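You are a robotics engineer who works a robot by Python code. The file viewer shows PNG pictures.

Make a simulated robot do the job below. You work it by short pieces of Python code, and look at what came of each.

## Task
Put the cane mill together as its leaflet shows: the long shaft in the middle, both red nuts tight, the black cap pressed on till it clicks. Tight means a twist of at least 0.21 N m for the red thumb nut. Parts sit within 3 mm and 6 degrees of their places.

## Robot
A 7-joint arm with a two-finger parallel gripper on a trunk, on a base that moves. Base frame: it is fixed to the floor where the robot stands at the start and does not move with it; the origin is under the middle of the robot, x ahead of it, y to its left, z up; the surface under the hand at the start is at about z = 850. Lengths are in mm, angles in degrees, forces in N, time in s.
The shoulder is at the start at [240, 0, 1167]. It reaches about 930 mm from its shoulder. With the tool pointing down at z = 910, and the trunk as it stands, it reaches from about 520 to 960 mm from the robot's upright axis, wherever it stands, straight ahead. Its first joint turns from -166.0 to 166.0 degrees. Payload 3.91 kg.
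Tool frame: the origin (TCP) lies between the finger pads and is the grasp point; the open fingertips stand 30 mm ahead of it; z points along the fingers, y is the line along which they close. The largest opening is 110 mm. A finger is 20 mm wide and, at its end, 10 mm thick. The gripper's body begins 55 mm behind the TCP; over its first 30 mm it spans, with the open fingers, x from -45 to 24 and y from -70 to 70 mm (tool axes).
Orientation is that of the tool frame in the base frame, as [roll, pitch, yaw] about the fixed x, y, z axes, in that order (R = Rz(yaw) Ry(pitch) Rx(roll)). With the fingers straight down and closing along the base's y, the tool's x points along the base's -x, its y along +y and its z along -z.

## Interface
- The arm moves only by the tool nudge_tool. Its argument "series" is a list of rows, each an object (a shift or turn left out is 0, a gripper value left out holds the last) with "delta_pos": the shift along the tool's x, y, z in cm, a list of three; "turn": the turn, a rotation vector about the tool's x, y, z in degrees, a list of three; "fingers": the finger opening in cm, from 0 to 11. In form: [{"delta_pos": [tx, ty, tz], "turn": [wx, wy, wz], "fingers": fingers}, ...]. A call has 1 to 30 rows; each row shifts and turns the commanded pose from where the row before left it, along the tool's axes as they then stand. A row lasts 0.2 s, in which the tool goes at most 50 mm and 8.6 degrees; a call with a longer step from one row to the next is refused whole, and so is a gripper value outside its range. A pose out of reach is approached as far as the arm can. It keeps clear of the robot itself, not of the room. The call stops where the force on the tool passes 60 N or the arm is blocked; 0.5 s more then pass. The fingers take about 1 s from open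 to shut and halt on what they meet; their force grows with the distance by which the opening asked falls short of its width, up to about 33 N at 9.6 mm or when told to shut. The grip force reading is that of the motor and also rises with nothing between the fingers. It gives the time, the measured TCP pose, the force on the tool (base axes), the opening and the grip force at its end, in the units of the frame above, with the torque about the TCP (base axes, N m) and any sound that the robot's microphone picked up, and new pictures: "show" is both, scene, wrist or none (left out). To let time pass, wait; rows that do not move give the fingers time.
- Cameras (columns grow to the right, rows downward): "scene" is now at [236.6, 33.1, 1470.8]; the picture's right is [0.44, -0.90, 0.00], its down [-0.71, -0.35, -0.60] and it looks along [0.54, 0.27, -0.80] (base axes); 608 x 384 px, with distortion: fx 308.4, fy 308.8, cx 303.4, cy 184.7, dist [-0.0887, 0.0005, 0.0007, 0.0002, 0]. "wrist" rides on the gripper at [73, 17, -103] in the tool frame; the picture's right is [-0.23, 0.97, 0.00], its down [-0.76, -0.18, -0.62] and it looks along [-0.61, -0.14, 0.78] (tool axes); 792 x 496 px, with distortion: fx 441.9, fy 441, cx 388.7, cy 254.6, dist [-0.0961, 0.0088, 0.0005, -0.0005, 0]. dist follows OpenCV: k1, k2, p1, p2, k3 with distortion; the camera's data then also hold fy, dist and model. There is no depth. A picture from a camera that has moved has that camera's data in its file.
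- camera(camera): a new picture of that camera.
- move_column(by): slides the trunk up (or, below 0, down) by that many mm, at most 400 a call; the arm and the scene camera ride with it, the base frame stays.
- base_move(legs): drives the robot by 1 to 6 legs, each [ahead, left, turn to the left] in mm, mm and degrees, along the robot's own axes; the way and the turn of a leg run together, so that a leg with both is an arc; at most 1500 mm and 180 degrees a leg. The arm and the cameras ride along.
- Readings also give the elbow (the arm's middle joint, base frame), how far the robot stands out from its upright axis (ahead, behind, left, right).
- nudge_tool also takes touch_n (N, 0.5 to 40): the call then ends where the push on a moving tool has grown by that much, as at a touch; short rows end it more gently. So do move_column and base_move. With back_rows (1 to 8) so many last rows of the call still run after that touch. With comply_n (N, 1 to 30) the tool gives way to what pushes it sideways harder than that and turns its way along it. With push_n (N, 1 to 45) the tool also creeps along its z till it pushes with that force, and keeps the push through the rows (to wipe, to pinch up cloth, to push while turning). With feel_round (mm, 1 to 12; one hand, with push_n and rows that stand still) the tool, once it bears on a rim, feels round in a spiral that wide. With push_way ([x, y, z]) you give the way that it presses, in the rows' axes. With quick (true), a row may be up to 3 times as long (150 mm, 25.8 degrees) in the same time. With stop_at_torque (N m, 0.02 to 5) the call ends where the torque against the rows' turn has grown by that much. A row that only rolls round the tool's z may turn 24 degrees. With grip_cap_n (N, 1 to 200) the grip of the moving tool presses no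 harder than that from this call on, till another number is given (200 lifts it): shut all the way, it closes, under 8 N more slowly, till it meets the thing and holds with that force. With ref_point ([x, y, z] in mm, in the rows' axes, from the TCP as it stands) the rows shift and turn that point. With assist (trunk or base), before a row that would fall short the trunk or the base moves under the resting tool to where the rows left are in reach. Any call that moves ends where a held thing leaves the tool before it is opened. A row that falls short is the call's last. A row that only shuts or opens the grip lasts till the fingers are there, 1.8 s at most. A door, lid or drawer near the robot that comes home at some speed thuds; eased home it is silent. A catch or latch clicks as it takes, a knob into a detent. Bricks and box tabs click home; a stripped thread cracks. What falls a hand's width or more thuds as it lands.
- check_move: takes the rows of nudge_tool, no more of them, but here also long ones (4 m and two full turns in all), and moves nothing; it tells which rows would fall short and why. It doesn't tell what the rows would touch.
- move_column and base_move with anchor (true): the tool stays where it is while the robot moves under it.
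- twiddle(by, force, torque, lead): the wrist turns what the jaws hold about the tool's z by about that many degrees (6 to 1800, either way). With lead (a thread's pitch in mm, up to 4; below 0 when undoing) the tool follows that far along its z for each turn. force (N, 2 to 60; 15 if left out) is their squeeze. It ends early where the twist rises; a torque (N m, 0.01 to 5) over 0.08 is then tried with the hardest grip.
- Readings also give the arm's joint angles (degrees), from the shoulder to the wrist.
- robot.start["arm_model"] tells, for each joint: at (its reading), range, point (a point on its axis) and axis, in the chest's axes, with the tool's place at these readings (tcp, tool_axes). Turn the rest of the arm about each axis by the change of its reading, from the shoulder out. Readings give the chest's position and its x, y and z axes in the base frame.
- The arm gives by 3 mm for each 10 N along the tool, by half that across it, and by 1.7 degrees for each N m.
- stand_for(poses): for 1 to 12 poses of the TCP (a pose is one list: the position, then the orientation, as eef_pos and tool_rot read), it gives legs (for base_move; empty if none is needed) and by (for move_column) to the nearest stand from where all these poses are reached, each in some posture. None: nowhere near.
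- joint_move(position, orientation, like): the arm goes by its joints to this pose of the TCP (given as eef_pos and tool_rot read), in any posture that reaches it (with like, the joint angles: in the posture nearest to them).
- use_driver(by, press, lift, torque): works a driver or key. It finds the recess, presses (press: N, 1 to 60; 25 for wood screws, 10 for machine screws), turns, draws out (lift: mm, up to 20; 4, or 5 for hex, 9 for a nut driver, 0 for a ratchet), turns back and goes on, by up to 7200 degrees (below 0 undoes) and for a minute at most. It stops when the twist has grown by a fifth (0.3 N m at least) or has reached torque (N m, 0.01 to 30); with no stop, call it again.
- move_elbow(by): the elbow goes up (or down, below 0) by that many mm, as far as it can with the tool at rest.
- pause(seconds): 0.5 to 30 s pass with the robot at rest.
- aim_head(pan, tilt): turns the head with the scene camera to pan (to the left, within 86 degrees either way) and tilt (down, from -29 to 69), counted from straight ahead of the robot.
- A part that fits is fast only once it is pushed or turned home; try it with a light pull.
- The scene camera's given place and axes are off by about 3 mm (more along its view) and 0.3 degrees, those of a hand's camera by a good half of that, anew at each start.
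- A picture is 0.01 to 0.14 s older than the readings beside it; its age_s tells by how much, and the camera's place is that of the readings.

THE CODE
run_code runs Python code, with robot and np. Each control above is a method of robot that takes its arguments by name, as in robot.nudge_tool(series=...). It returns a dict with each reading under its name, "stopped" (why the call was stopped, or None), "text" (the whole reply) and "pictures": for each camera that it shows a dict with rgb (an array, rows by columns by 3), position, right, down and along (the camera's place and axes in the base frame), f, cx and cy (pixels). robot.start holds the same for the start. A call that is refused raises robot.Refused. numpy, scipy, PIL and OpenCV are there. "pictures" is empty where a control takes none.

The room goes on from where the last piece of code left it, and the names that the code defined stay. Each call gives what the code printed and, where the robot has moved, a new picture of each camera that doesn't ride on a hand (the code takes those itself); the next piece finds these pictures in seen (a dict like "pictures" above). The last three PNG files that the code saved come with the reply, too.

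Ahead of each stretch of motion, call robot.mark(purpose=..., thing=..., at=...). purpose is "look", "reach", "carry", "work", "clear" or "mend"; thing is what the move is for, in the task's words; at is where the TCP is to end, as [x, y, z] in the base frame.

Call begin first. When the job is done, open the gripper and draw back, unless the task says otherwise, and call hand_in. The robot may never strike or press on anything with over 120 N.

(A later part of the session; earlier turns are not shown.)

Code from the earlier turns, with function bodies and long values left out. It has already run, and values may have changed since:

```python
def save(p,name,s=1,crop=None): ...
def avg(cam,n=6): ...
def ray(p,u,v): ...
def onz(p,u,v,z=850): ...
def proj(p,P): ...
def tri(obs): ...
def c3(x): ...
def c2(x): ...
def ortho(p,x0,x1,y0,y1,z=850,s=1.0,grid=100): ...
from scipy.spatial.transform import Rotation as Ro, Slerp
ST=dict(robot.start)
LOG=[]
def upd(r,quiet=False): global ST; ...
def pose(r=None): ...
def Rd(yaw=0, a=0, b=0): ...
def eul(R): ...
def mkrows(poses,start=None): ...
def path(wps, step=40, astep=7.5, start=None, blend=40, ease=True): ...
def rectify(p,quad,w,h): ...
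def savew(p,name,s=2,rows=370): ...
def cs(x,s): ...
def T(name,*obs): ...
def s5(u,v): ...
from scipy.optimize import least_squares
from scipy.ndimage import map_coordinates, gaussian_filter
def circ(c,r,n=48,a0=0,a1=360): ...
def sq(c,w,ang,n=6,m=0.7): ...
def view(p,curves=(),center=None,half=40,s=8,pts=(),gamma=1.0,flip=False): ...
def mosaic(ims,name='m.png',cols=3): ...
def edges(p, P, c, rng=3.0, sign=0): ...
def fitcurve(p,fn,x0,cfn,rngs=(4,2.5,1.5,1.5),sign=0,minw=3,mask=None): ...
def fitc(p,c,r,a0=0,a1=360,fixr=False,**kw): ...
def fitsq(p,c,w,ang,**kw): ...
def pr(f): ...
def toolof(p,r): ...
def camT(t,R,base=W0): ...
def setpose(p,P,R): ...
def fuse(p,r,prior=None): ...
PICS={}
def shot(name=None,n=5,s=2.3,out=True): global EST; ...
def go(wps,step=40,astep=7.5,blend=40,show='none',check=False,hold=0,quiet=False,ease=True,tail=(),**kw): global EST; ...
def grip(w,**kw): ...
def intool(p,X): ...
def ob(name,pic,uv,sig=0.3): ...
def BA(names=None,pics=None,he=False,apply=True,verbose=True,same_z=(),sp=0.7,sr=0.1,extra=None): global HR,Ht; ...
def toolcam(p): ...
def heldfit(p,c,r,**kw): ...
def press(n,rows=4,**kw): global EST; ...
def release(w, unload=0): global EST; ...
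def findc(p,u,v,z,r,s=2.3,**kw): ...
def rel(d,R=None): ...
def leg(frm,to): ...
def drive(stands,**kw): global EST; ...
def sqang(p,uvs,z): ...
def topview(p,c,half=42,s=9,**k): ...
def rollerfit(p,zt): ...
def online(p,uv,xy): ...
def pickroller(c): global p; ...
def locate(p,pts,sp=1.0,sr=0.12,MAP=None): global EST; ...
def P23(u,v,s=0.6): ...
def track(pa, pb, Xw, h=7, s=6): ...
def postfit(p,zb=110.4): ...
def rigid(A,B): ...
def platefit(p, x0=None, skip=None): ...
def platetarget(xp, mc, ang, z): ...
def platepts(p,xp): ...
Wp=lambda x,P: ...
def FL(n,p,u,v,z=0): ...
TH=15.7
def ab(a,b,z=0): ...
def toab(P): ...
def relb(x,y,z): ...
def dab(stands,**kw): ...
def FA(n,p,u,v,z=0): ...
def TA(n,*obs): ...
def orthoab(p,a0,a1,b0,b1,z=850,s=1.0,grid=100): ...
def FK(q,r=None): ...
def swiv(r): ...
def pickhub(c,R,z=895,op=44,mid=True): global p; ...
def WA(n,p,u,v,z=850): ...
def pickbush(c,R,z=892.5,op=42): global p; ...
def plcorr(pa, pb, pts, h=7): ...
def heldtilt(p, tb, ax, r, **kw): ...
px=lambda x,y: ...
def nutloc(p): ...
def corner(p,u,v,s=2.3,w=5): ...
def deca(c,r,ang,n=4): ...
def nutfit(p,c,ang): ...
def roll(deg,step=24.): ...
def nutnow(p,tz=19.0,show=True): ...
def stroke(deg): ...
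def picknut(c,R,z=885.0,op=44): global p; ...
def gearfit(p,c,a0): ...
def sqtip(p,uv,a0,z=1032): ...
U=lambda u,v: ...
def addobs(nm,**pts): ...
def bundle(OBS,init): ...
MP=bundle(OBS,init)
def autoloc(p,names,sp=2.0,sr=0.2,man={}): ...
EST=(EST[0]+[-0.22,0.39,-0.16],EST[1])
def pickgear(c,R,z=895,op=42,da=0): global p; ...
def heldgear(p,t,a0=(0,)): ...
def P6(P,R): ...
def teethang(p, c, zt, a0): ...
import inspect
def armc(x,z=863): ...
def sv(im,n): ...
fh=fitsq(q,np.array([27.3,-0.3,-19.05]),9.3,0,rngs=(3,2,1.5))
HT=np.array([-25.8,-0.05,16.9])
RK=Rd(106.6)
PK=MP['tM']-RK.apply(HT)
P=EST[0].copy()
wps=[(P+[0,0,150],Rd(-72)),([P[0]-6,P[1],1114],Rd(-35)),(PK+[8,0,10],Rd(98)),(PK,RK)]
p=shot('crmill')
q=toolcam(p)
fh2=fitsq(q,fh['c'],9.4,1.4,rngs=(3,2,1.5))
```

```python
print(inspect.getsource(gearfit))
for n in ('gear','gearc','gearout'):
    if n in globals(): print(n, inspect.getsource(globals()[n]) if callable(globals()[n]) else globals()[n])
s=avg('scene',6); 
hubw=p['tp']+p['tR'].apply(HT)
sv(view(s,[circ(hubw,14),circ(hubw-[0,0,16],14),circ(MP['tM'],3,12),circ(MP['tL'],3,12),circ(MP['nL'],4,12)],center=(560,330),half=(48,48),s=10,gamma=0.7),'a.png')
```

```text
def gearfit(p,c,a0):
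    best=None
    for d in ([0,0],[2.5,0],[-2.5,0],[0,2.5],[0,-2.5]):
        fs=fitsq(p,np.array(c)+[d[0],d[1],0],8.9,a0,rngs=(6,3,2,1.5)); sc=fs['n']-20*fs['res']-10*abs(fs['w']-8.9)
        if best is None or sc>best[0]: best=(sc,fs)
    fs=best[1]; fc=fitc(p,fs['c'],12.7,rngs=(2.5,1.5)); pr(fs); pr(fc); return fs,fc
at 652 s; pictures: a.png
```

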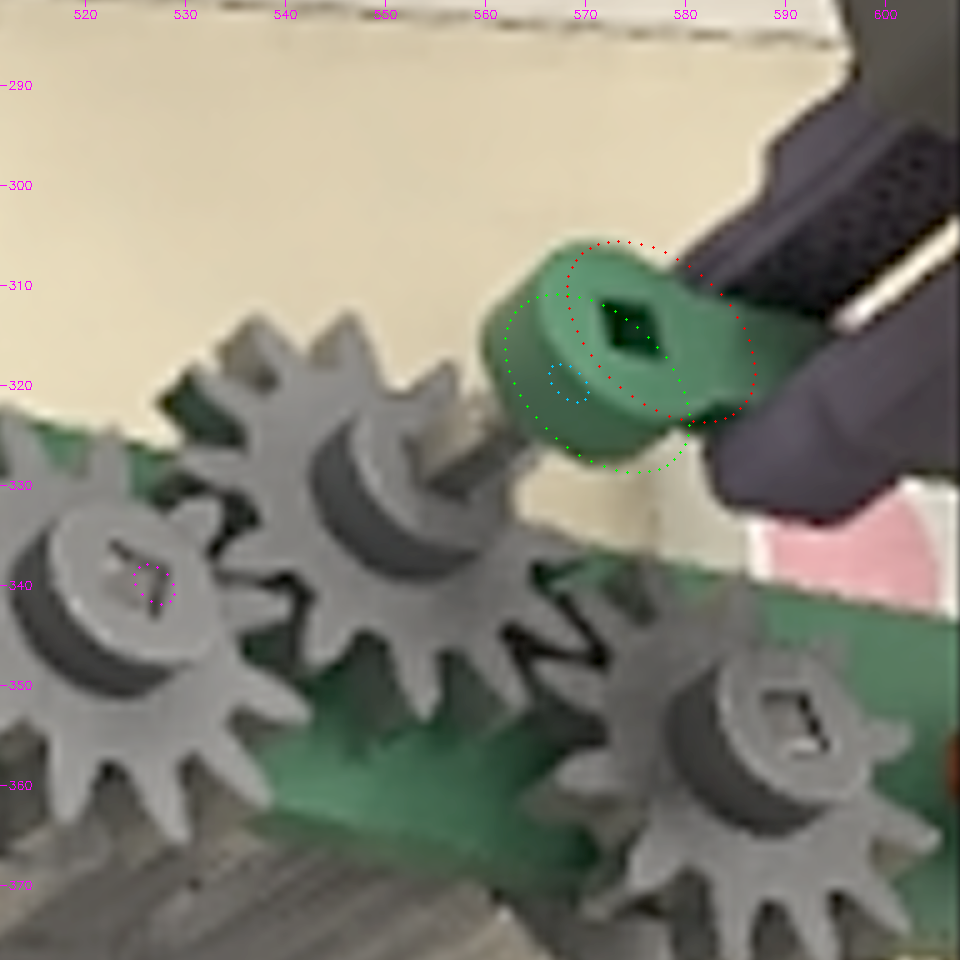

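```python
autoloc(p,['tR'])
g0=PICS['gMrel']
A=ortho(g0,630,770,20,210,z=1022,s=5,grid=0); B=ortho(p,630,770,20,210,z=1022,s=5,grid=0)
A=np.array(A);B=np.array(B); print(A.shape)
sv(np.vstack([A,B]) if A.shape[1]>A.shape[0] else np.hstack([A,B]),'a.png')
```

```text
locate [ 0.24  1.33  0.25  0.01 -0.   -0.  ] {'tR': [-0.0, 0.0]}
locate [ 0.24  1.34  0.25  0.01 -0.   -0.  ] {'tR': [-0.0, 0.0]}
(700, 950, 3)
at 652 s; pictures: a.png
```

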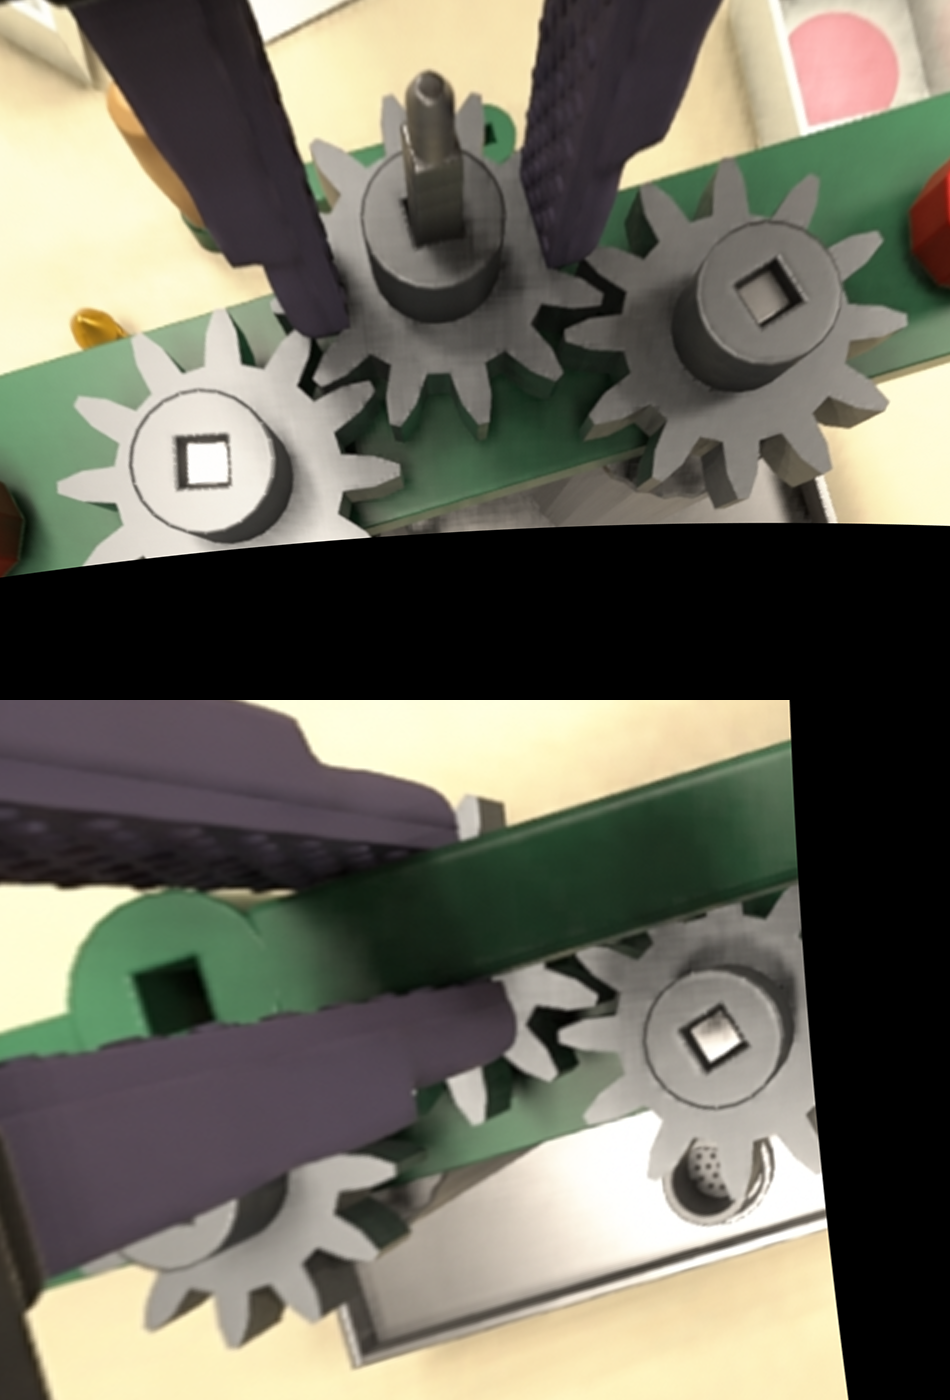

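```python
import copy
E0=EST
g=copy.deepcopy(PICS['gMrel']); print(g['tp'])
autoloc(g,['tL','tR']); EST=E0
for n,a0 in (('tL',3),('tR',33)):
    f_=sqtip(g,MP[n],a0); print(n,f_['c'].round(2),round(f_['w'],2),round(f_['ang'],1))
f_=sqtip(p,MP['tR'],33); print('now tR',f_['c'].round(2),round(f_['w'],2),round(f_['ang'],1))
for q,nm in ((g,'g'),(p,'p')):
    f_=fitc(q,[MP['tR'][0],MP['tR'][1],1036.2],12.7); print(nm,'hubR',f_['c'].round(2),round(f_['r'],2),f_['n'])
f_=fitc(g,[718.2,123.5,1036.2],12.7); print('hubM',f_['c'].round(2),round(f_['r'],2),f_['n'])
c=MP['tM']
im=view(g,[circ(c,2,12),circ(c-[0,0,1.5],3.5,16),sq([c[0],c[1],1054.5],8,16.5),sq([c[0],c[1],1036.2],8,16.5),circ(f_['c'],12.7)],center=[c[0],c[1],1046],half=(50,62),s=8)
im2=view(g,[],center=[c[0],c[1],1046],half=(50,62),s=8,gamma=0.7)
sv(np.hstack([im,im2]),'a.png')
```

```text
[ 718.20327148  123.15801775 1054.69979809]
locate [-0.36  0.26  0.12  0.1   0.03 -0.46] {'tL': [0.1, 0.4], 'tR': [-0.1, -0.5]}
locate [-0.37  0.25  0.13  0.1   0.03 -0.47] {'tL': [0.1, 0.4], 'tR': [-0.1, -0.5]}
tL [ 674.56  164.84 1034.11] 7.29 2.3
tR [ 703.8    63.43 1034.19] 7.11 32.4
now tR [ 704.59   64.2  1034.19] 7.04 31.5
g hubR [ 703.75   63.56 1036.2 ] 12.78 48
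p hubR [ 704.46   64.08 1036.2 ] 12.39 45
hubM [ 718.04  123.3  1036.2 ] 12.98 41
at 652 s; pictures: a.png
```

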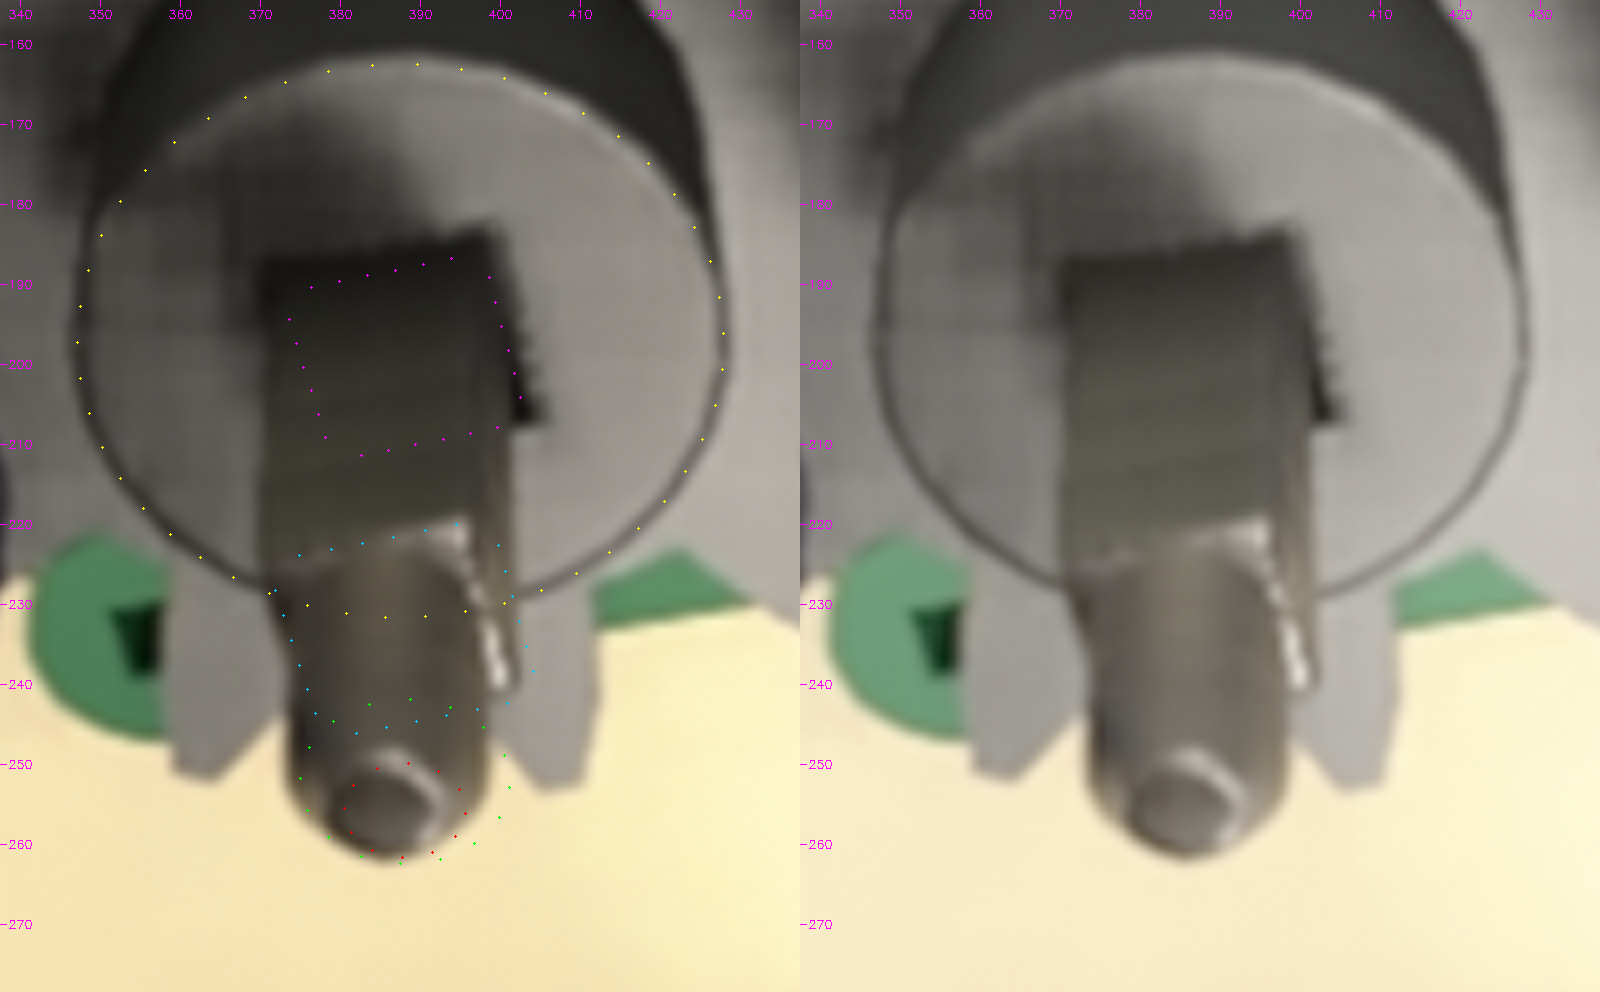

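```python
def tooth(c,ang,prm,z=1022):
    rt,w0,w1,w2,rm=prm  # tip radius, half widths at r=24.5, rm, rt
    a=np.radians(ang); u=np.array([np.cos(a),np.sin(a),0]); v=np.array([-u[1],u[0],0]); c=np.array([c[0],c[1],z])
    P=[];T=[]
    segs=[((24.5,w0),(rm,w1)),((rm,w1),(rt,w2)),((rt,w2),(rt,-w2)),((rt,-w2),(rm,-w1)),((rm,-w1),(24.5,-w0))]
    for i,(A_,B_) in enumerate(segs):
        for t in ((0.5,) if i==2 else (0.3,0.7)):
            r_=A_[0]*(1-t)+B_[0]*t; w_=A_[1]*(1-t)+B_[1]*t
            P.append(c+u*r_+v*w_); d=u*(B_[0]-A_[0])+v*(B_[1]-A_[1]); T.append(d/np.linalg.norm(d))
    return np.array(P),np.array(T)
def edg(p,P,T,rng):
    uv=proj(p,P); t2=proj(p,P+T*0.01)-uv; n=np.stack([t2[:,1],-t2[:,0]],1); n/=np.linalg.norm(n,axis=1)[:,None]  
    N=np.stack([-T[:,1],T[:,0],0*T[:,0]],1); o=proj(p,P+N*0.01)-uv; n*=np.sign((n*o).sum(1))[:,None]
    ss=np.arange(-rng-1,rng+1.01,0.125); gg=gaussian_filter(p['rgb'].astype(float).mean(2),0.5)
    Q=uv[:,None]+n[:,None]*ss[None,:,None]; I=map_coordinates(gg,[Q[...,1],Q[...,0]],order=3,mode='nearest')
    G=-np.gradient(I,axis=1)*8; G[:,:8]=0; G[:,-8:]=0; k=G.argmax(1); w=G.max(1); ok=(k>8)&(k<len(ss)-9)&(w>8)
    return uv+n*ss[k][:,None],n,ok
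def gearm(x,ks,prm):
    o=[tooth(x[:2],x[2]+30*k,prm) for k in ks]; return np.vstack([a for a,b in o]),np.vstack([b for a,b in o])
def gfit(p,x0,ks,prm,free=False):
    x=np.r_[x0,prm[:4]] if free else np.array(x0,float)
    pm=lambda x:(np.r_[x[3:7],prm[4]] if free else prm)
    for rg in (4,3,2,1.5):
        P,T=gearm(x,ks,pm(x)); e,n,ok=edg(p,P,T,rg)
        s=least_squares(lambda x:((proj(p,gearm(x,ks,pm(x))[0])-e)*n).sum(1)[ok],x,loss='cauchy',f_scale=0.4); x=s.x
    print(x.round(2),ok.sum(),len(ok),np.median(np.abs(s.fun)).round(2)); return x
prm=np.array([34.,3.6,3.2,1.2,29.])
xM=gfit(g,[718.1,123.3,16.3-15],[4,5,6,7,8,9],prm,True); prm[:4]=xM[3:]
im=view(g,[gearm(xM,range(12),prm)[0]],center=[718,123,1022],half=(130,110),s=5); sv(im,'a.png')
```

```text
[718.04 125.     2.76  11.74 151.76   2.13  10.79] 1 54 0.0
at 652 s; pictures: a.png
```

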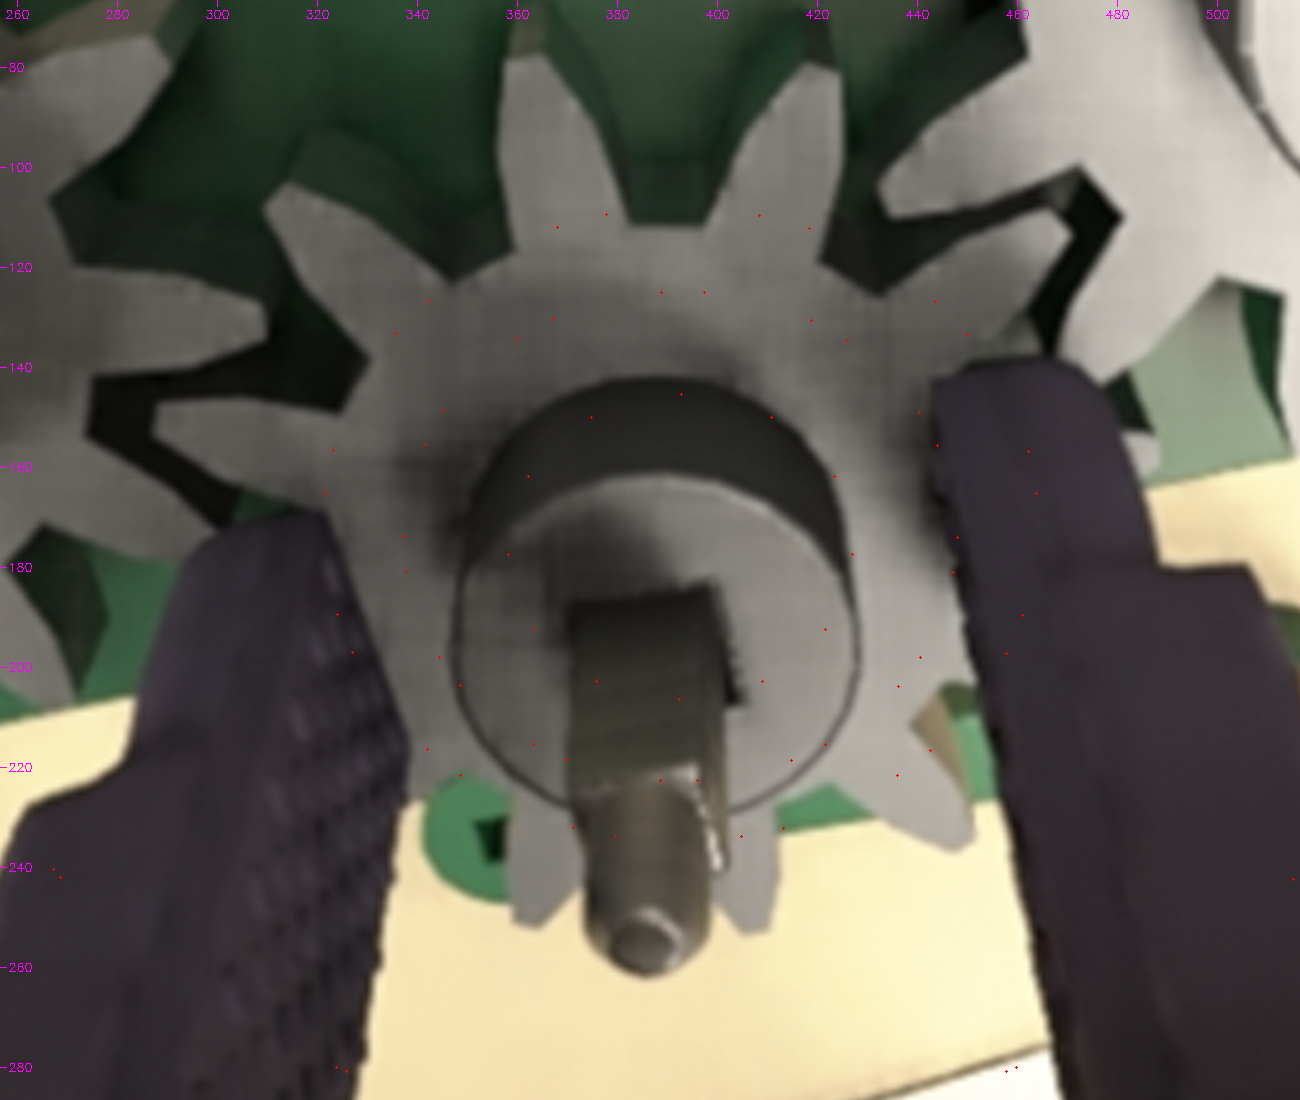

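```python
prm=np.array([34.,3.6,3.0,1.2,29.])
xM=gfit(g,[718.1,123.3,16.4],[4,5,6,7,8],prm,True); prm[:4]=xM[3:]
xM=gfit(g,xM[:3],[4,5,6,7,8],prm)
xRg=gfit(g,[703.8,63.5,32.4],[2,3,4,5,6,7,8,9,10,11],prm)
xLg=gfit(g,[674.6,164.8,2.8],[0,1,2,3,8,9,10,11],prm)
print('now')
xMp=gfit(p,[718.1,124.3,16.4],[6,7,8],prm)
xRp=gfit(p,[704.4,64.1,32.4],[1,2,3,4,5],prm)
xLp=gfit(p,[674.6,165.8,2.8],[5,6,7,8,9],prm)
im=view(p,[gearm(xMp,[6,7,8,11],prm)[0],gearm(xRp,range(12),prm)[0],gearm(xLp,range(12),prm)[0]],center=(440,150),half=(130,150),s=4); 
im2=view(g,[gearm(xM,range(12),prm)[0],gearm(xRg,range(12),prm)[0],gearm(xLg,range(12),prm)[0]],center=(370,150),half=(150,150),s=4);sv(np.hstack([im,im2]),'a.png')
```

```text
[717.96 123.27  15.86  34.31   3.51   3.17   1.21] 44 45 0.12
[717.96 123.28  15.87] 44 45 0.12
[703.72  63.3   32.08] 76 90 0.13
[674.33 165.06   2.53] 64 72 0.13
now
[718.11 123.97  16.26] 27 27 0.12
[704.33  64.16  32.59] 38 45 0.14
[674.34 165.19   2.85] 31 45 0.13
at 652 s; pictures: none, as the robot has not moved
```

```python
G={'M':np.r_[xM[:2],1022],'R':np.r_[xRg[:2],1022],'L':np.r_[xLg[:2],1022]}
pts={'M':[*proj(p,np.r_[xMp[:2],1022]),0.4],'R':[*proj(p,np.r_[xRp[:2],1022]),0.4],'L':[*proj(p,np.r_[xLp[:2],1022]),0.5]}
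locate(p,pts,sp=1.5,sr=0.25,MAP=G)
SH=np.array([718.15,123.05,1064.6])
print(EST[0].round(2),eul(EST[1]),'hub',(EST[0]+EST[1].apply(HT)).round(2),'shaft in tool',intool(p,SH).round(2))
print('read',ST['eef_pos'],ST['tool_rot'])
```

```text
locate [-0.21 -1.09  0.72 -0.01  0.04 -0.31] {'M': [-0.0, -0.0], 'R': [0.2, -0.1], 'L': [-0.2, 0.2]}
[ 724.23   97.25 1103.07] [180.0, -0.12, -73.5] hub [ 716.96  121.97 1086.11] shaft in tool [-26.55  -1.5   38.41]
read [723.4, 97.6, 1101.9] [-180.0, -0.1, -73.2]
at 652 s; pictures: none, as the robot has not moved
```

```python
RK=Rd(106.2)
T0=SH-RK.apply(HT)
r=go([([T0[0],T0[1],1100],RK),([T0[0],T0[1],1089.5],RK)],step=3,blend=0,ease=False,touch_n=5)
def gloc(p,Mk=[6,7,8],Rk=[1,2,3,4,5],Lk=[5,6,7,8,9]):
    pts={}
    for n,ks,a0,w in (('M',Mk,15.9,0.4),('R',Rk,32.1,0.4),('L',Lk,2.5,0.5)):
        if ks:
            x=gfit(p,[G[n][0],G[n][1],a0],ks,prm); pts[n]=[*proj(p,np.r_[x[:2],1022]),w]
    locate(p,pts,sp=1.5,sr=0.25,MAP=G)
p=shot('crlow')
```

```text
t 653.7 pos [725.0, 97.5, 1088.7] rot [-180.0, 0.0, -73.3] F [-0.8, 0.6, -1.3] T [0.06, 0.03, -0.01] op 17.3 gf 33.2 
   J [101.7, 98.3, -75.3, 115.3, 103.9, -99.4, -78.2] elb [401.5, -42.2, 1226.6] base [120.8, 262.4, 12.9] chestz 1163.4 | stopped: None | joints allow a turn about the tool's z of: [120.0, -90.0]
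shot crlow tool [ 725.44   97.6  1089.31] [-179.95, -0.06, -73.34]
at 654 s; pictures: scene, w.png
```

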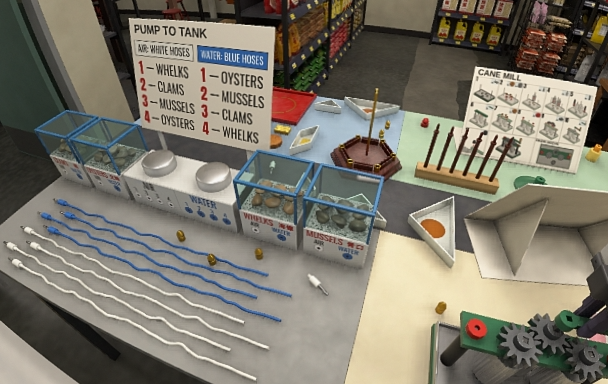

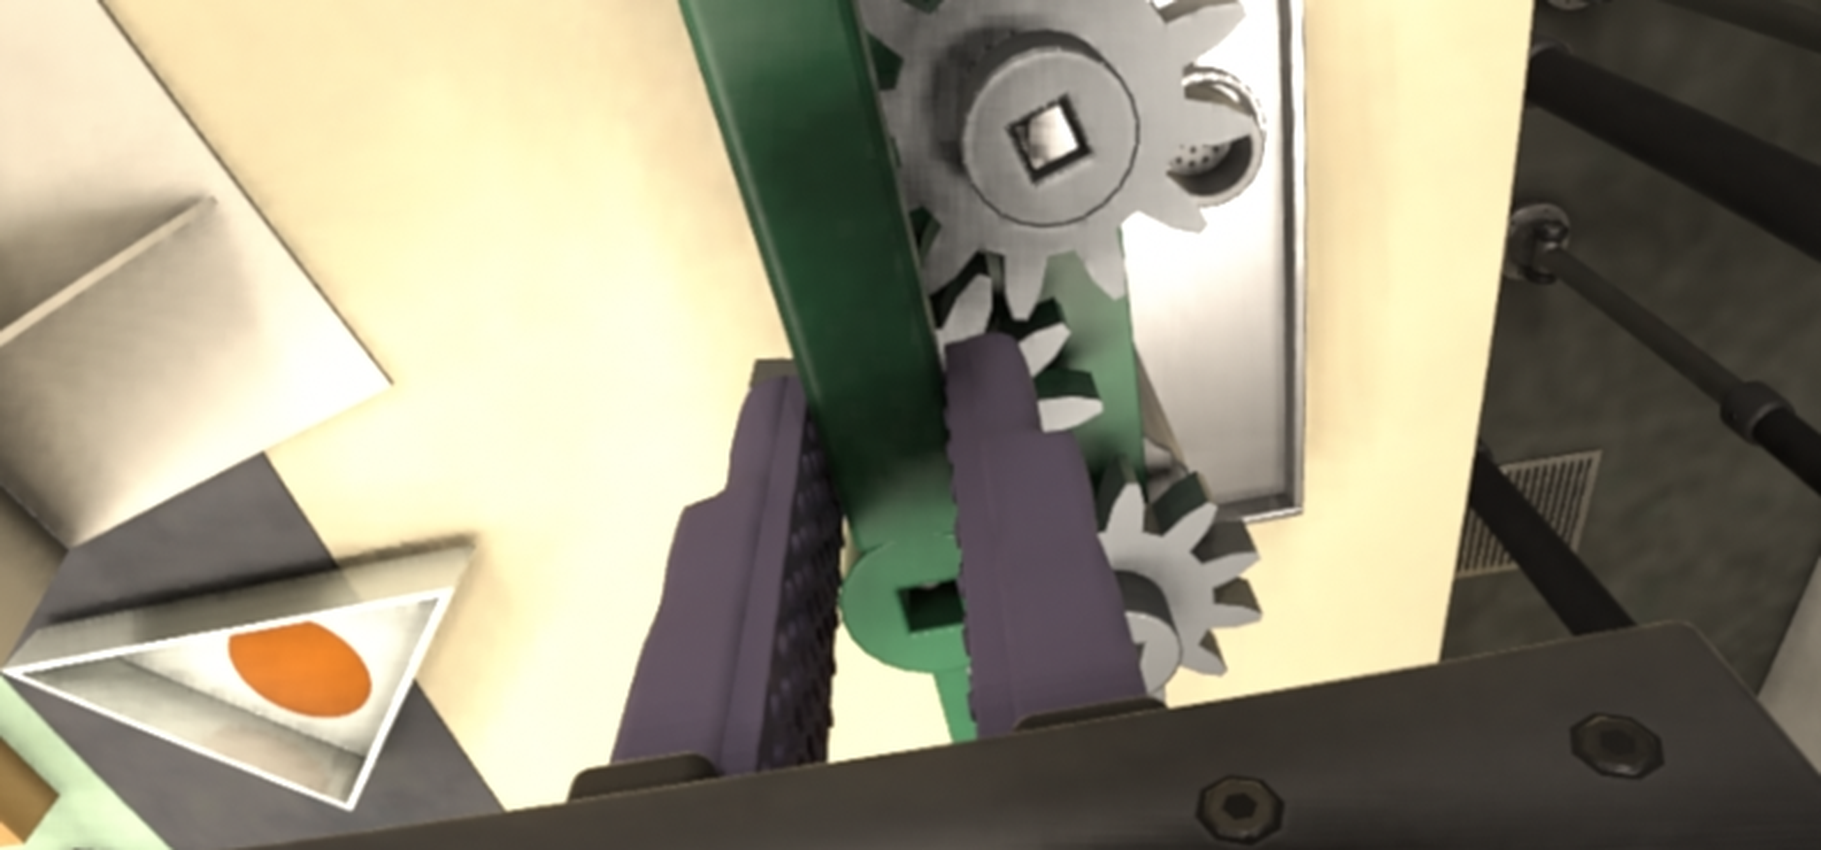

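```python
gloc(p)
print(EST[0].round(2),eul(EST[1]),'hub',(EST[0]+EST[1].apply(HT)).round(2),'shaft in tool',intool(p,SH).round(2))
hubw=p['tp']+p['tR'].apply(HT)
sv(view(p,[sq(hubw,9.2,16.5),circ(SH,2,16),circ(SH-[0,0,1.5],3.3,16)],center=hubw,half=(36,30),s=14,gamma=0.55),'a.png')
```

```text
[718.35 123.05  16.32] 27 27 0.14
[704.66  63.12  32.63] 35 45 0.16
[674.59 164.33   2.66] 31 45 0.13
locate [-0.53 -0.06  0.48 -0.01  0.04 -0.35] {'M': [-0.1, -0.1], 'R': [0.2, 0.0], 'L': [-0.1, 0.1]}
[ 724.91   97.54 1089.8 ] [-179.99, -0.06, -73.7] hub [ 717.72  122.3  1072.87] shaft in tool [-26.41  -0.67  25.17]
at 654 s; pictures: a.png
```

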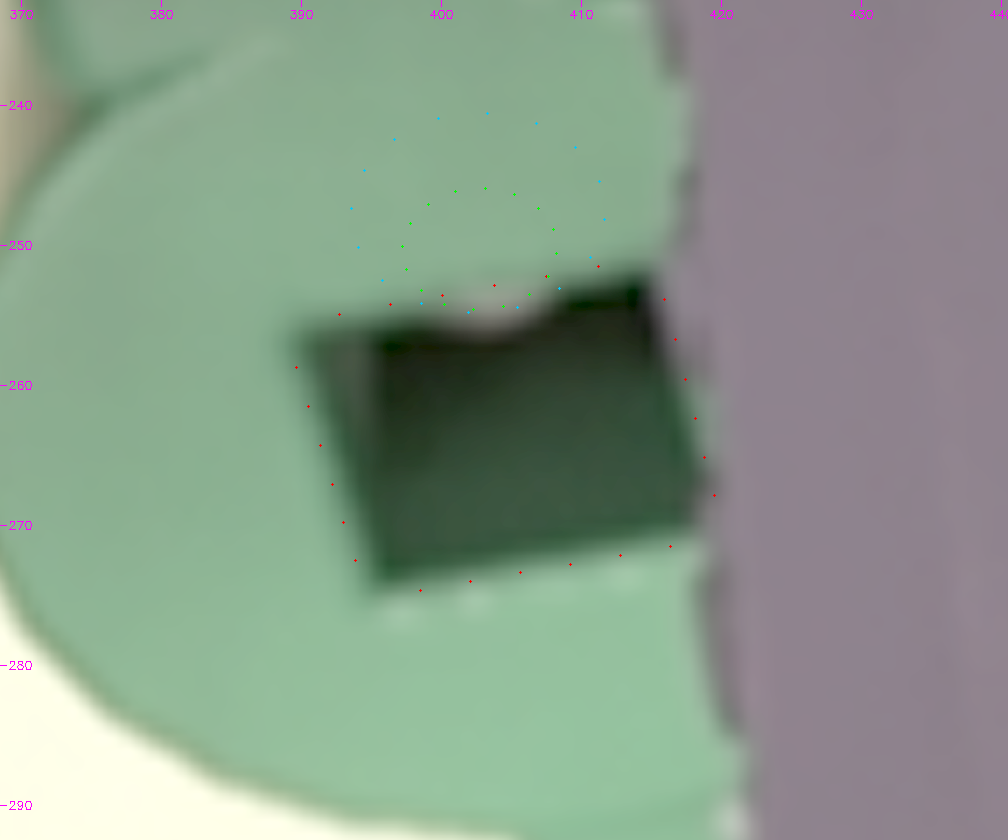

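```python
T0=SH+[0,0.15,0]-RK.apply(HT)
r=go([([T0[0],T0[1],1089.0],RK),([T0[0],T0[1],1084],RK)],step=1.6,blend=0,ease=False,touch_n=5,quiet=True)
if not r['stopped']:
    r=go([([T0[0],T0[1],1066.5],RK)],step=2.5,blend=0,ease=False,touch_n=4,quiet=True)
upd(r)
p=shot('crin')
```

```text
t 656.9 pos [726.5, 98.9, 1068.8] rot [-179.9, 0.1, -73.8] F [-0.2, -0.4, 0.3] T [0.08, 0.06, -0.02] op 17.3 gf 32.2 
   J [101.9, 97.1, -77.6, 116.2, 102.0, -97.7, -77.5] elb [397.6, -39.2, 1214.6] base [120.8, 262.4, 12.9] chestz 1163.9 | stopped: stopped in row 7: the force on the tool changed by as much as was asked; the commanded pose now lies on the row's line, as far along as the tool got | joints allow a turn about the tool's z of: [150.0, -90.0] stopped in row 7: the force on the tool changed by as much as was asked; the commanded pose now lies on the row's line, as far along as the tool got
shot crin tool [ 726.67   98.4  1069.01] [-179.95, 0.06, -73.85]
at 657 s; pictures: scene, w.png
```

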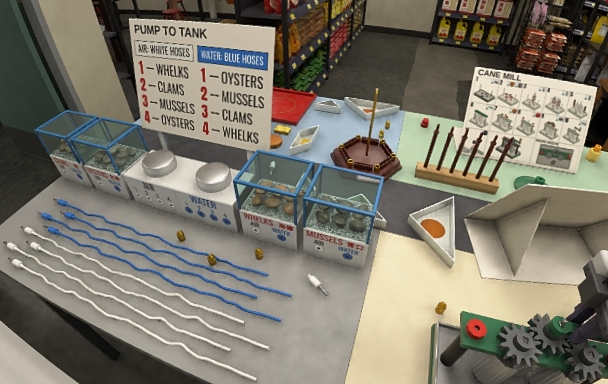

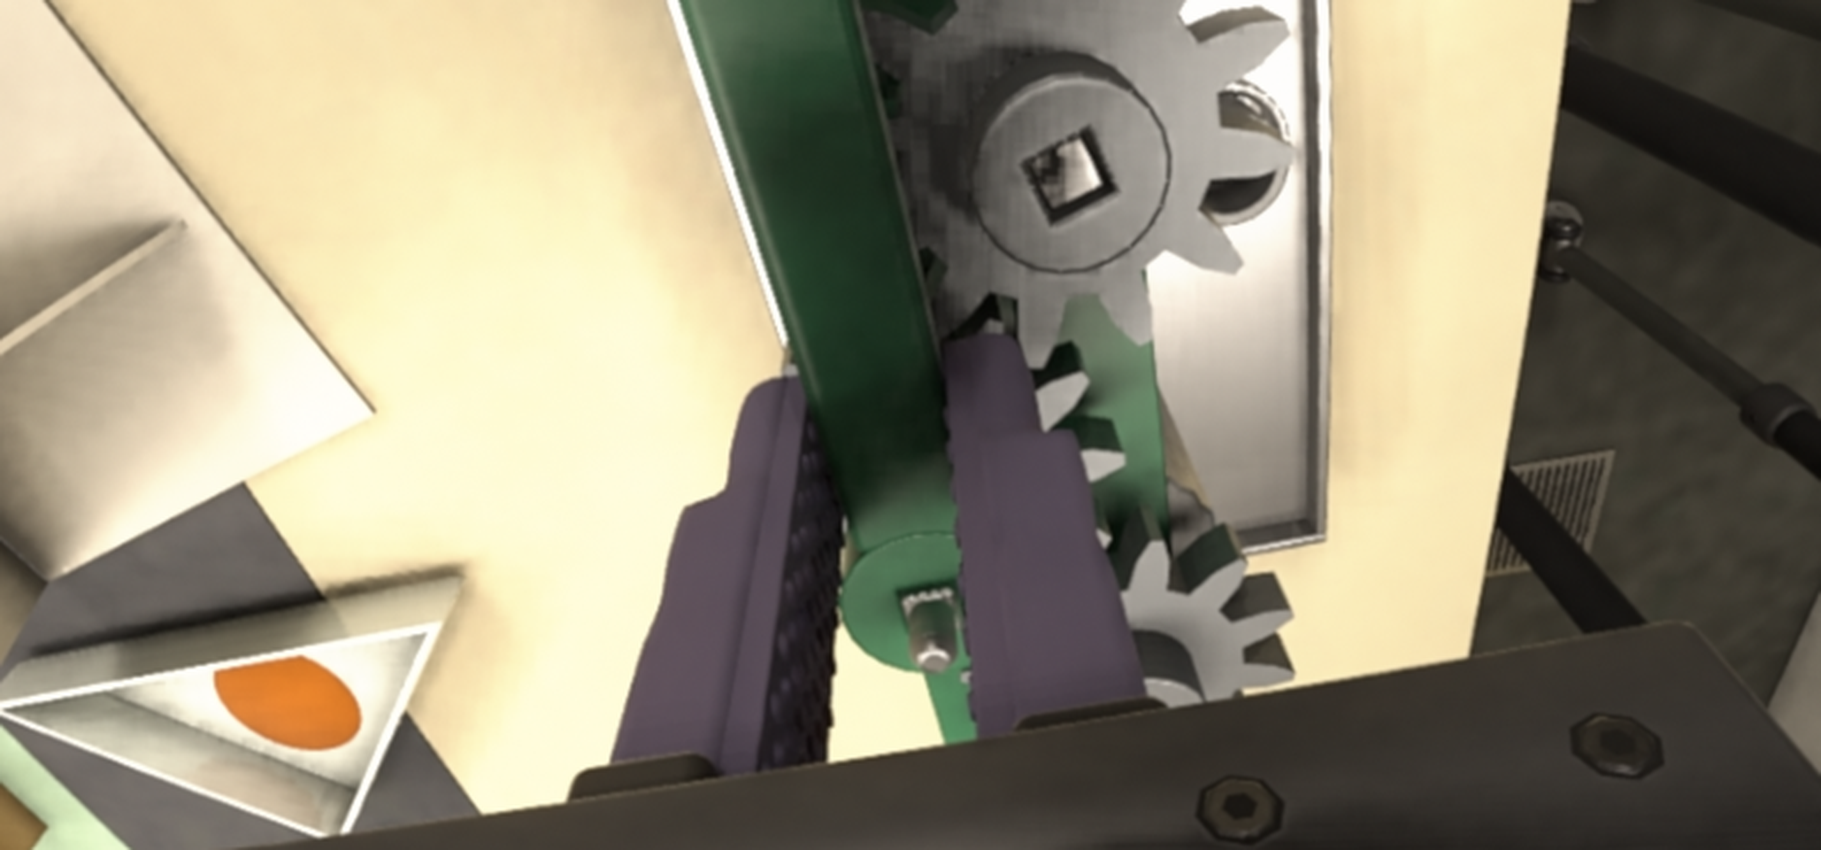

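```python
s=avg('scene',6)
a1=view(p,[],center=(404,268),half=(40,40),s=10,gamma=0.7)
a2=view(s,[],center=(562,330),half=(40,40),s=10,gamma=0.7)
sv(np.hstack([a1,a2]),'a.png')
CAP=np.array([572,0.5,867.])
P=EST[0].copy()
for yaw in (106,75,45):
    RP=Rd(yaw)
    wps=[(P+[0,0,38],RK),([620,30,1095],RP),([CAP[0],CAP[1],960],RP),([CAP[0],CAP[1],882],RP)]
    print(yaw); r=go(wps,step=40,blend=40,check=True)
```

```text
106
would fall short: row 5, 6, 7, 8, 9, 10, 11 (row 5: the arm would meet the robot's body; short by 12.0 mm and 0.0 degrees; another posture of the arm reaches the last pose; with assist the robot looks for a place from which the rows are in reach)
75
would fall short: row 6, 7, 8, 9, 10, 11, 12 (row 6: the arm would meet the robot's body; short by 8.0 mm and 2.0 degrees; the last pose is in reach with the trunk moved by -50.0 mm; with assist the robot looks for a place from which the rows are in reach)
45
would fall short: row 10, 11, 12, 13, 14, 15, 16 (row 10: the arm would meet the robot's body; short by 9.0 mm and 3.0 degrees; the last pose is in reach with the trunk moved by -50.0 mm; with assist the robot looks for a place from which the rows are in reach)
at 657 s; pictures: scene, a.png
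```

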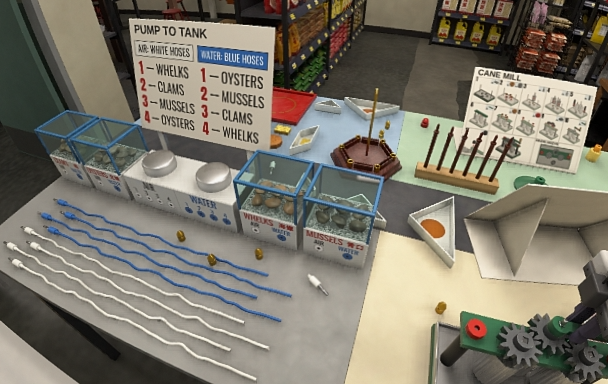

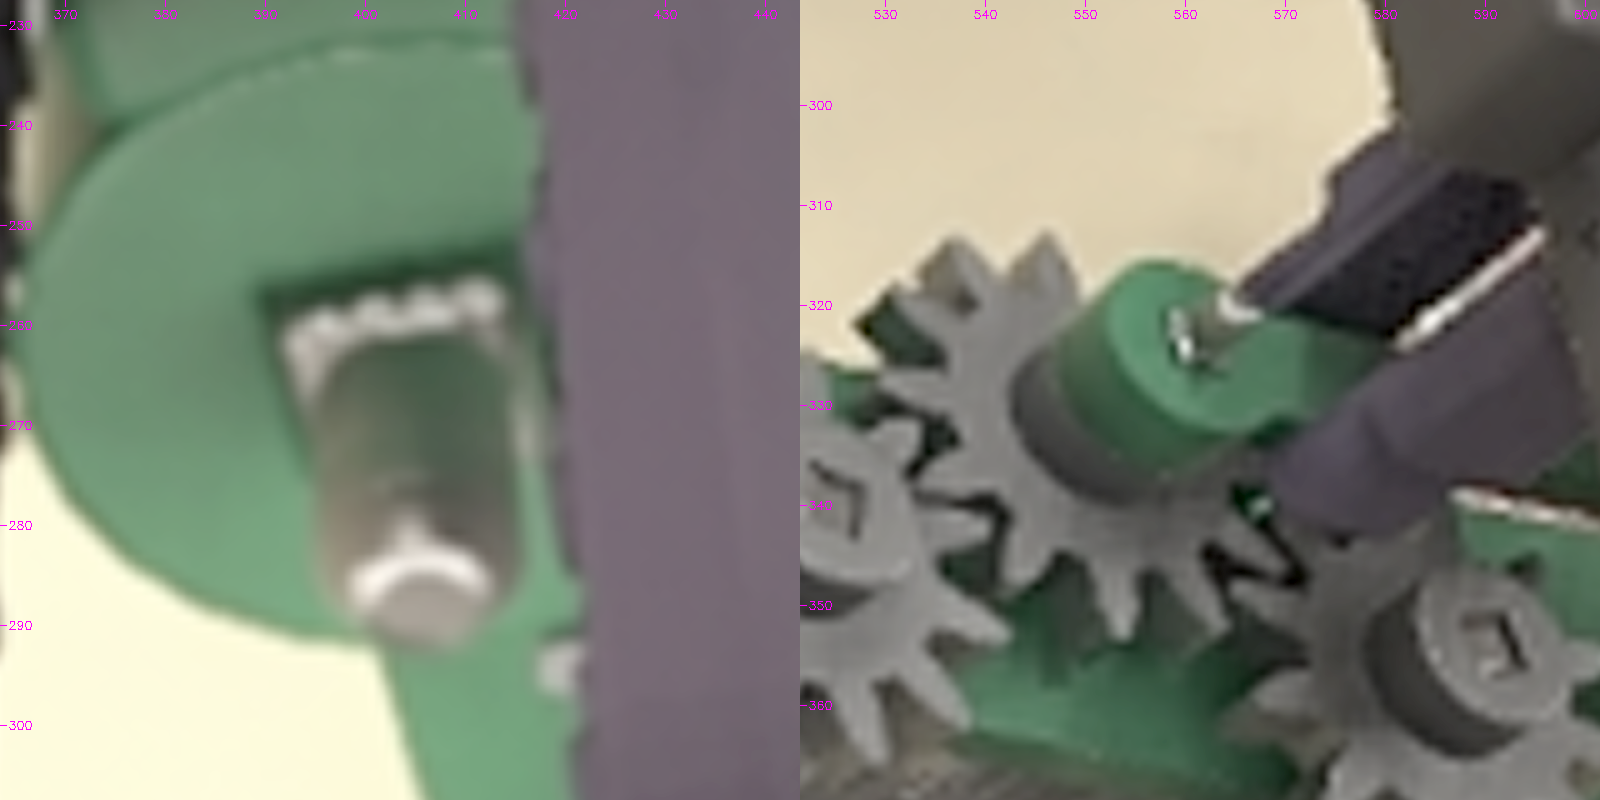

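```python
for yaw in (16,-10,-40):
    RP=Rd(yaw)
    wps=[(P+[0,0,38],RK),([620,30,1080],Rd(yaw+10)),([CAP[0],CAP[1],960],RP),([CAP[0],CAP[1],882],RP)]
    print(yaw); r=go(wps,step=40,blend=40,check=True)
for yaw in (106,60,16):
    RP=Rd(yaw); e=[float(x) for x in eul(RP)]
    r=robot.stand_for(poses=[[572,.5,882]+e,[572,.5,960]+e,[600,20,1100]+e,[718,123,1130]+e,[718,123,1085]+e]); print(yaw,r['text'] if isinstance(r,dict) else r)
print(ST['text'])
```

```text
16
would fall short: row 13, 14, 15, 16, 17, 18 (row 13: the arm would meet the robot's body; short by 26.0 mm and 4.0 degrees; another posture of the arm reaches the last pose; with assist the robot looks for a place from which the rows are in reach)
-10
would fall short: row 16, 17, 18, 19, 21, 22 (row 16: the arm would meet the robot's body; short by 14.0 mm and 7.0 degrees; another posture of the arm reaches the last pose; with assist the robot looks for a place from which the rows are in reach)
-40
would fall short: row 19, 21, 22, 23, 24, 25, 26 (row 19: the arm would meet the robot's body; short by 7.0 mm and 7.0 degrees; another posture of the arm reaches the last pose; with assist the robot looks for a place from which the rows are in reach)
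106 legs: []
by: -100.0
60 legs: []
by: -100.0
16 legs: []
by: 0.0
clock: 656.9
eef_pos: [726.5, 98.9, 1068.8]
tool_rot: [-179.9, 0.1, -73.8]
wrist_force: [-0.2, -0.4, 0.3]
ft_torque: [0.08, 0.06, -0.02]
opening: 17.3
grip_force: 32.2
joint angles: [101.9, 97.1, -77.6, 116.2, 102.0, -97.7, -77.5]
elbow: [397.6, -39.2, 1214.6]
joints allow a turn about the tool's z of: [150.0, -90.0]
trunk travel left (down, up): [-678.0, 4.0]
robot x, y, heading: [120.8, 262.4, 12.9]
stands out: [609.0, 340.0, 340.0, 420.0]
chest position: [259.0, 292.3, 1163.9]
chest axes: [[0.9754, 0.2204, 0.0], [-0.2204, 0.9754, 0.0], [0.0, 0.0, 1.0]]
head pan, tilt: [22.0, 42.0]
stopped in row 7: the force on the tool changed by as much as was asked; the commanded pose now lies on the row's line, as far along as the tool got
at 657 s; pictures: scene
```

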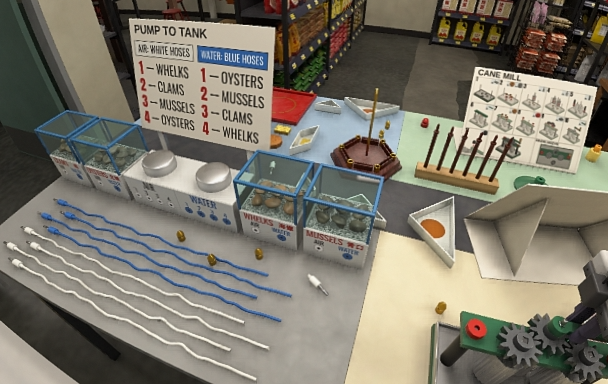

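```python
seenb=[]
for l in LOG:
    b=l.get('robot x, y, heading')
    if b is not None and (not seenb or np.linalg.norm(np.array(b)-seenb[-1])>8): seenb.append(np.array(b))
print([ (toab([b[0],b[1],0])[:2].round().tolist(),round(b[2]-TH)) for b in seenb])
B=ST['robot x, y, heading']
def emu(leg):
    # base after a leg (arc), returns function mapping world pose -> pose as seen from the present base
    ah,lf,tn=leg; t=np.radians(tn)
    Bn=relb(ah,lf,0); Rn=Ro.from_euler('z',B[2]+tn,degrees=True); Rb=Ro.from_euler('z',B[2],degrees=True)
    return (lambda X,R:(np.array([B[0],B[1],0])+Rb.apply(Rn.inv().apply(np.array(X,float)-Bn)),Rb*Rn.inv()*R)),(lambda X:Bn+Rn.apply(Rb.inv().apply(np.array(X)-[B[0],B[1],0])))
for leg in ((-60,0,-12),(-60,0,-18),(-80,-60,-10),(-70,-40,-15),(-100,0,-15)):
    m,ride=emu(leg)
    for yaw in (90,60):
        RP=Rd(yaw)
        wps=[(P+[0,0,35],RK)]+[m(X,RP) for X in ([572,.5,960],[572,.5,882],[590,15,1080],[718,123,1135],[718,123,1082])]
        print(leg,yaw,ride(P).round(),end=' '); r=go(wps,step=40,blend=10,check=True)
```

```text
[([3.0, -0.0], -16), ([137.0, -323.0], -1), ([132.0, 332.0], -1), ([118.0, 521.0], 65), ([107.0, -860.0], 0), ([398.0, -2238.0], 2), ([2152.0, -447.0], 122), ([2038.0, 158.0], -179), ([2045.0, 52.0], -180), ([2013.0, -1012.0], 142), ([180.0, -317.0], -1), ([186.0, 171.0], -3), ([72.0, 172.0], -3), ([187.0, 220.0], -3)]
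(-60, 0, -12) 90 [ 621.  -37. 1069.] every row is in reach
(-60, 0, -12) 60 [ 621.  -37. 1069.] every row is in reach
(-60, 0, -18) 90 [ 588.  -94. 1069.] every row is in reach
(-60, 0, -18) 60 [ 588.  -94. 1069.] every row is in reach
(-80, -60, -10) 90 [ 624.  -81. 1069.] every row is in reach
(-80, -60, -10) 60 [ 624.  -81. 1069.] every row is in reach
(-70, -40, -15) 90 [ 604. -107. 1069.] every row is in reach
(-70, -40, -15) 60 [ 604. -107. 1069.] every row is in reach
(-100, 0, -15) 90 [ 566.  -75. 1069.] every row is in reach
(-100, 0, -15) 60 [ 566.  -75. 1069.] every row is in reach
at 657 s; pictures: scene
```

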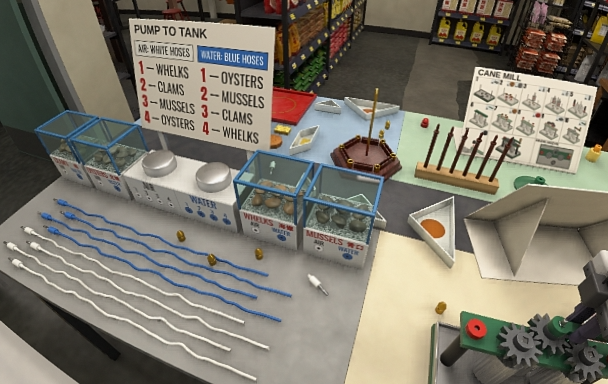

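```python
m,ride=emu((-100,0,-9)); RP=Rd(90)
wps=[(P+[0,0,35],RK)]+[m(X,RP) for X in ([572,.5,960],[572,.5,882],[590,15,1080],[718,123,1135],[718,123,1082])]
print(ride(P).round()); r=go(wps,step=40,blend=10,check=True)
robot.mark(purpose='clear',thing='crank',at=[float(P[0]),float(P[1]),1108.])
r=release(40)
r=go([([P[0],P[1],1108],RK)],step=25)
p=shot('crrel')
```

```text
[ 596.  -17. 1069.]
every row is in reach
t 657.7 pos [725.9, 97.7, 1069.0] rot [-179.9, 0.1, -73.8] F [0.4, 0.7, -0.6] T [-0.01, 0.03, 0.0] op 40.4 gf 0.1 
   J [102.1, 97.0, -77.5, 116.3, 102.0, -97.8, -77.6] elb [396.2, -42.4, 1216.2] base [120.7, 262.4, 12.9] chestz 1164.0 | stopped: None | mean force: [0.03, -0.02, 0.14] joints allow a turn about the tool's z of: [150.0, -90.0]
t 658.8 pos [726.5, 97.9, 1107.6] rot [-179.9, 0.1, -73.8] F [0.0, 0.4, -0.8] T [0.05, 0.01, 0.01] op 40.4 gf 0.1 
   J [101.8, 101.9, -74.3, 113.6, 107.4, -99.1, -78.6] elb [394.8, -34.3, 1242.0] base [120.7, 262.4, 12.9] chestz 1160.6 | stopped: None | joints allow a turn about the tool's z of: [80.0, -90.0]
shot crrel tool [ 727.11   97.79 1107.51] [-179.91, 0.07, -73.82]
at 659 s; pictures: scene, w.png
```

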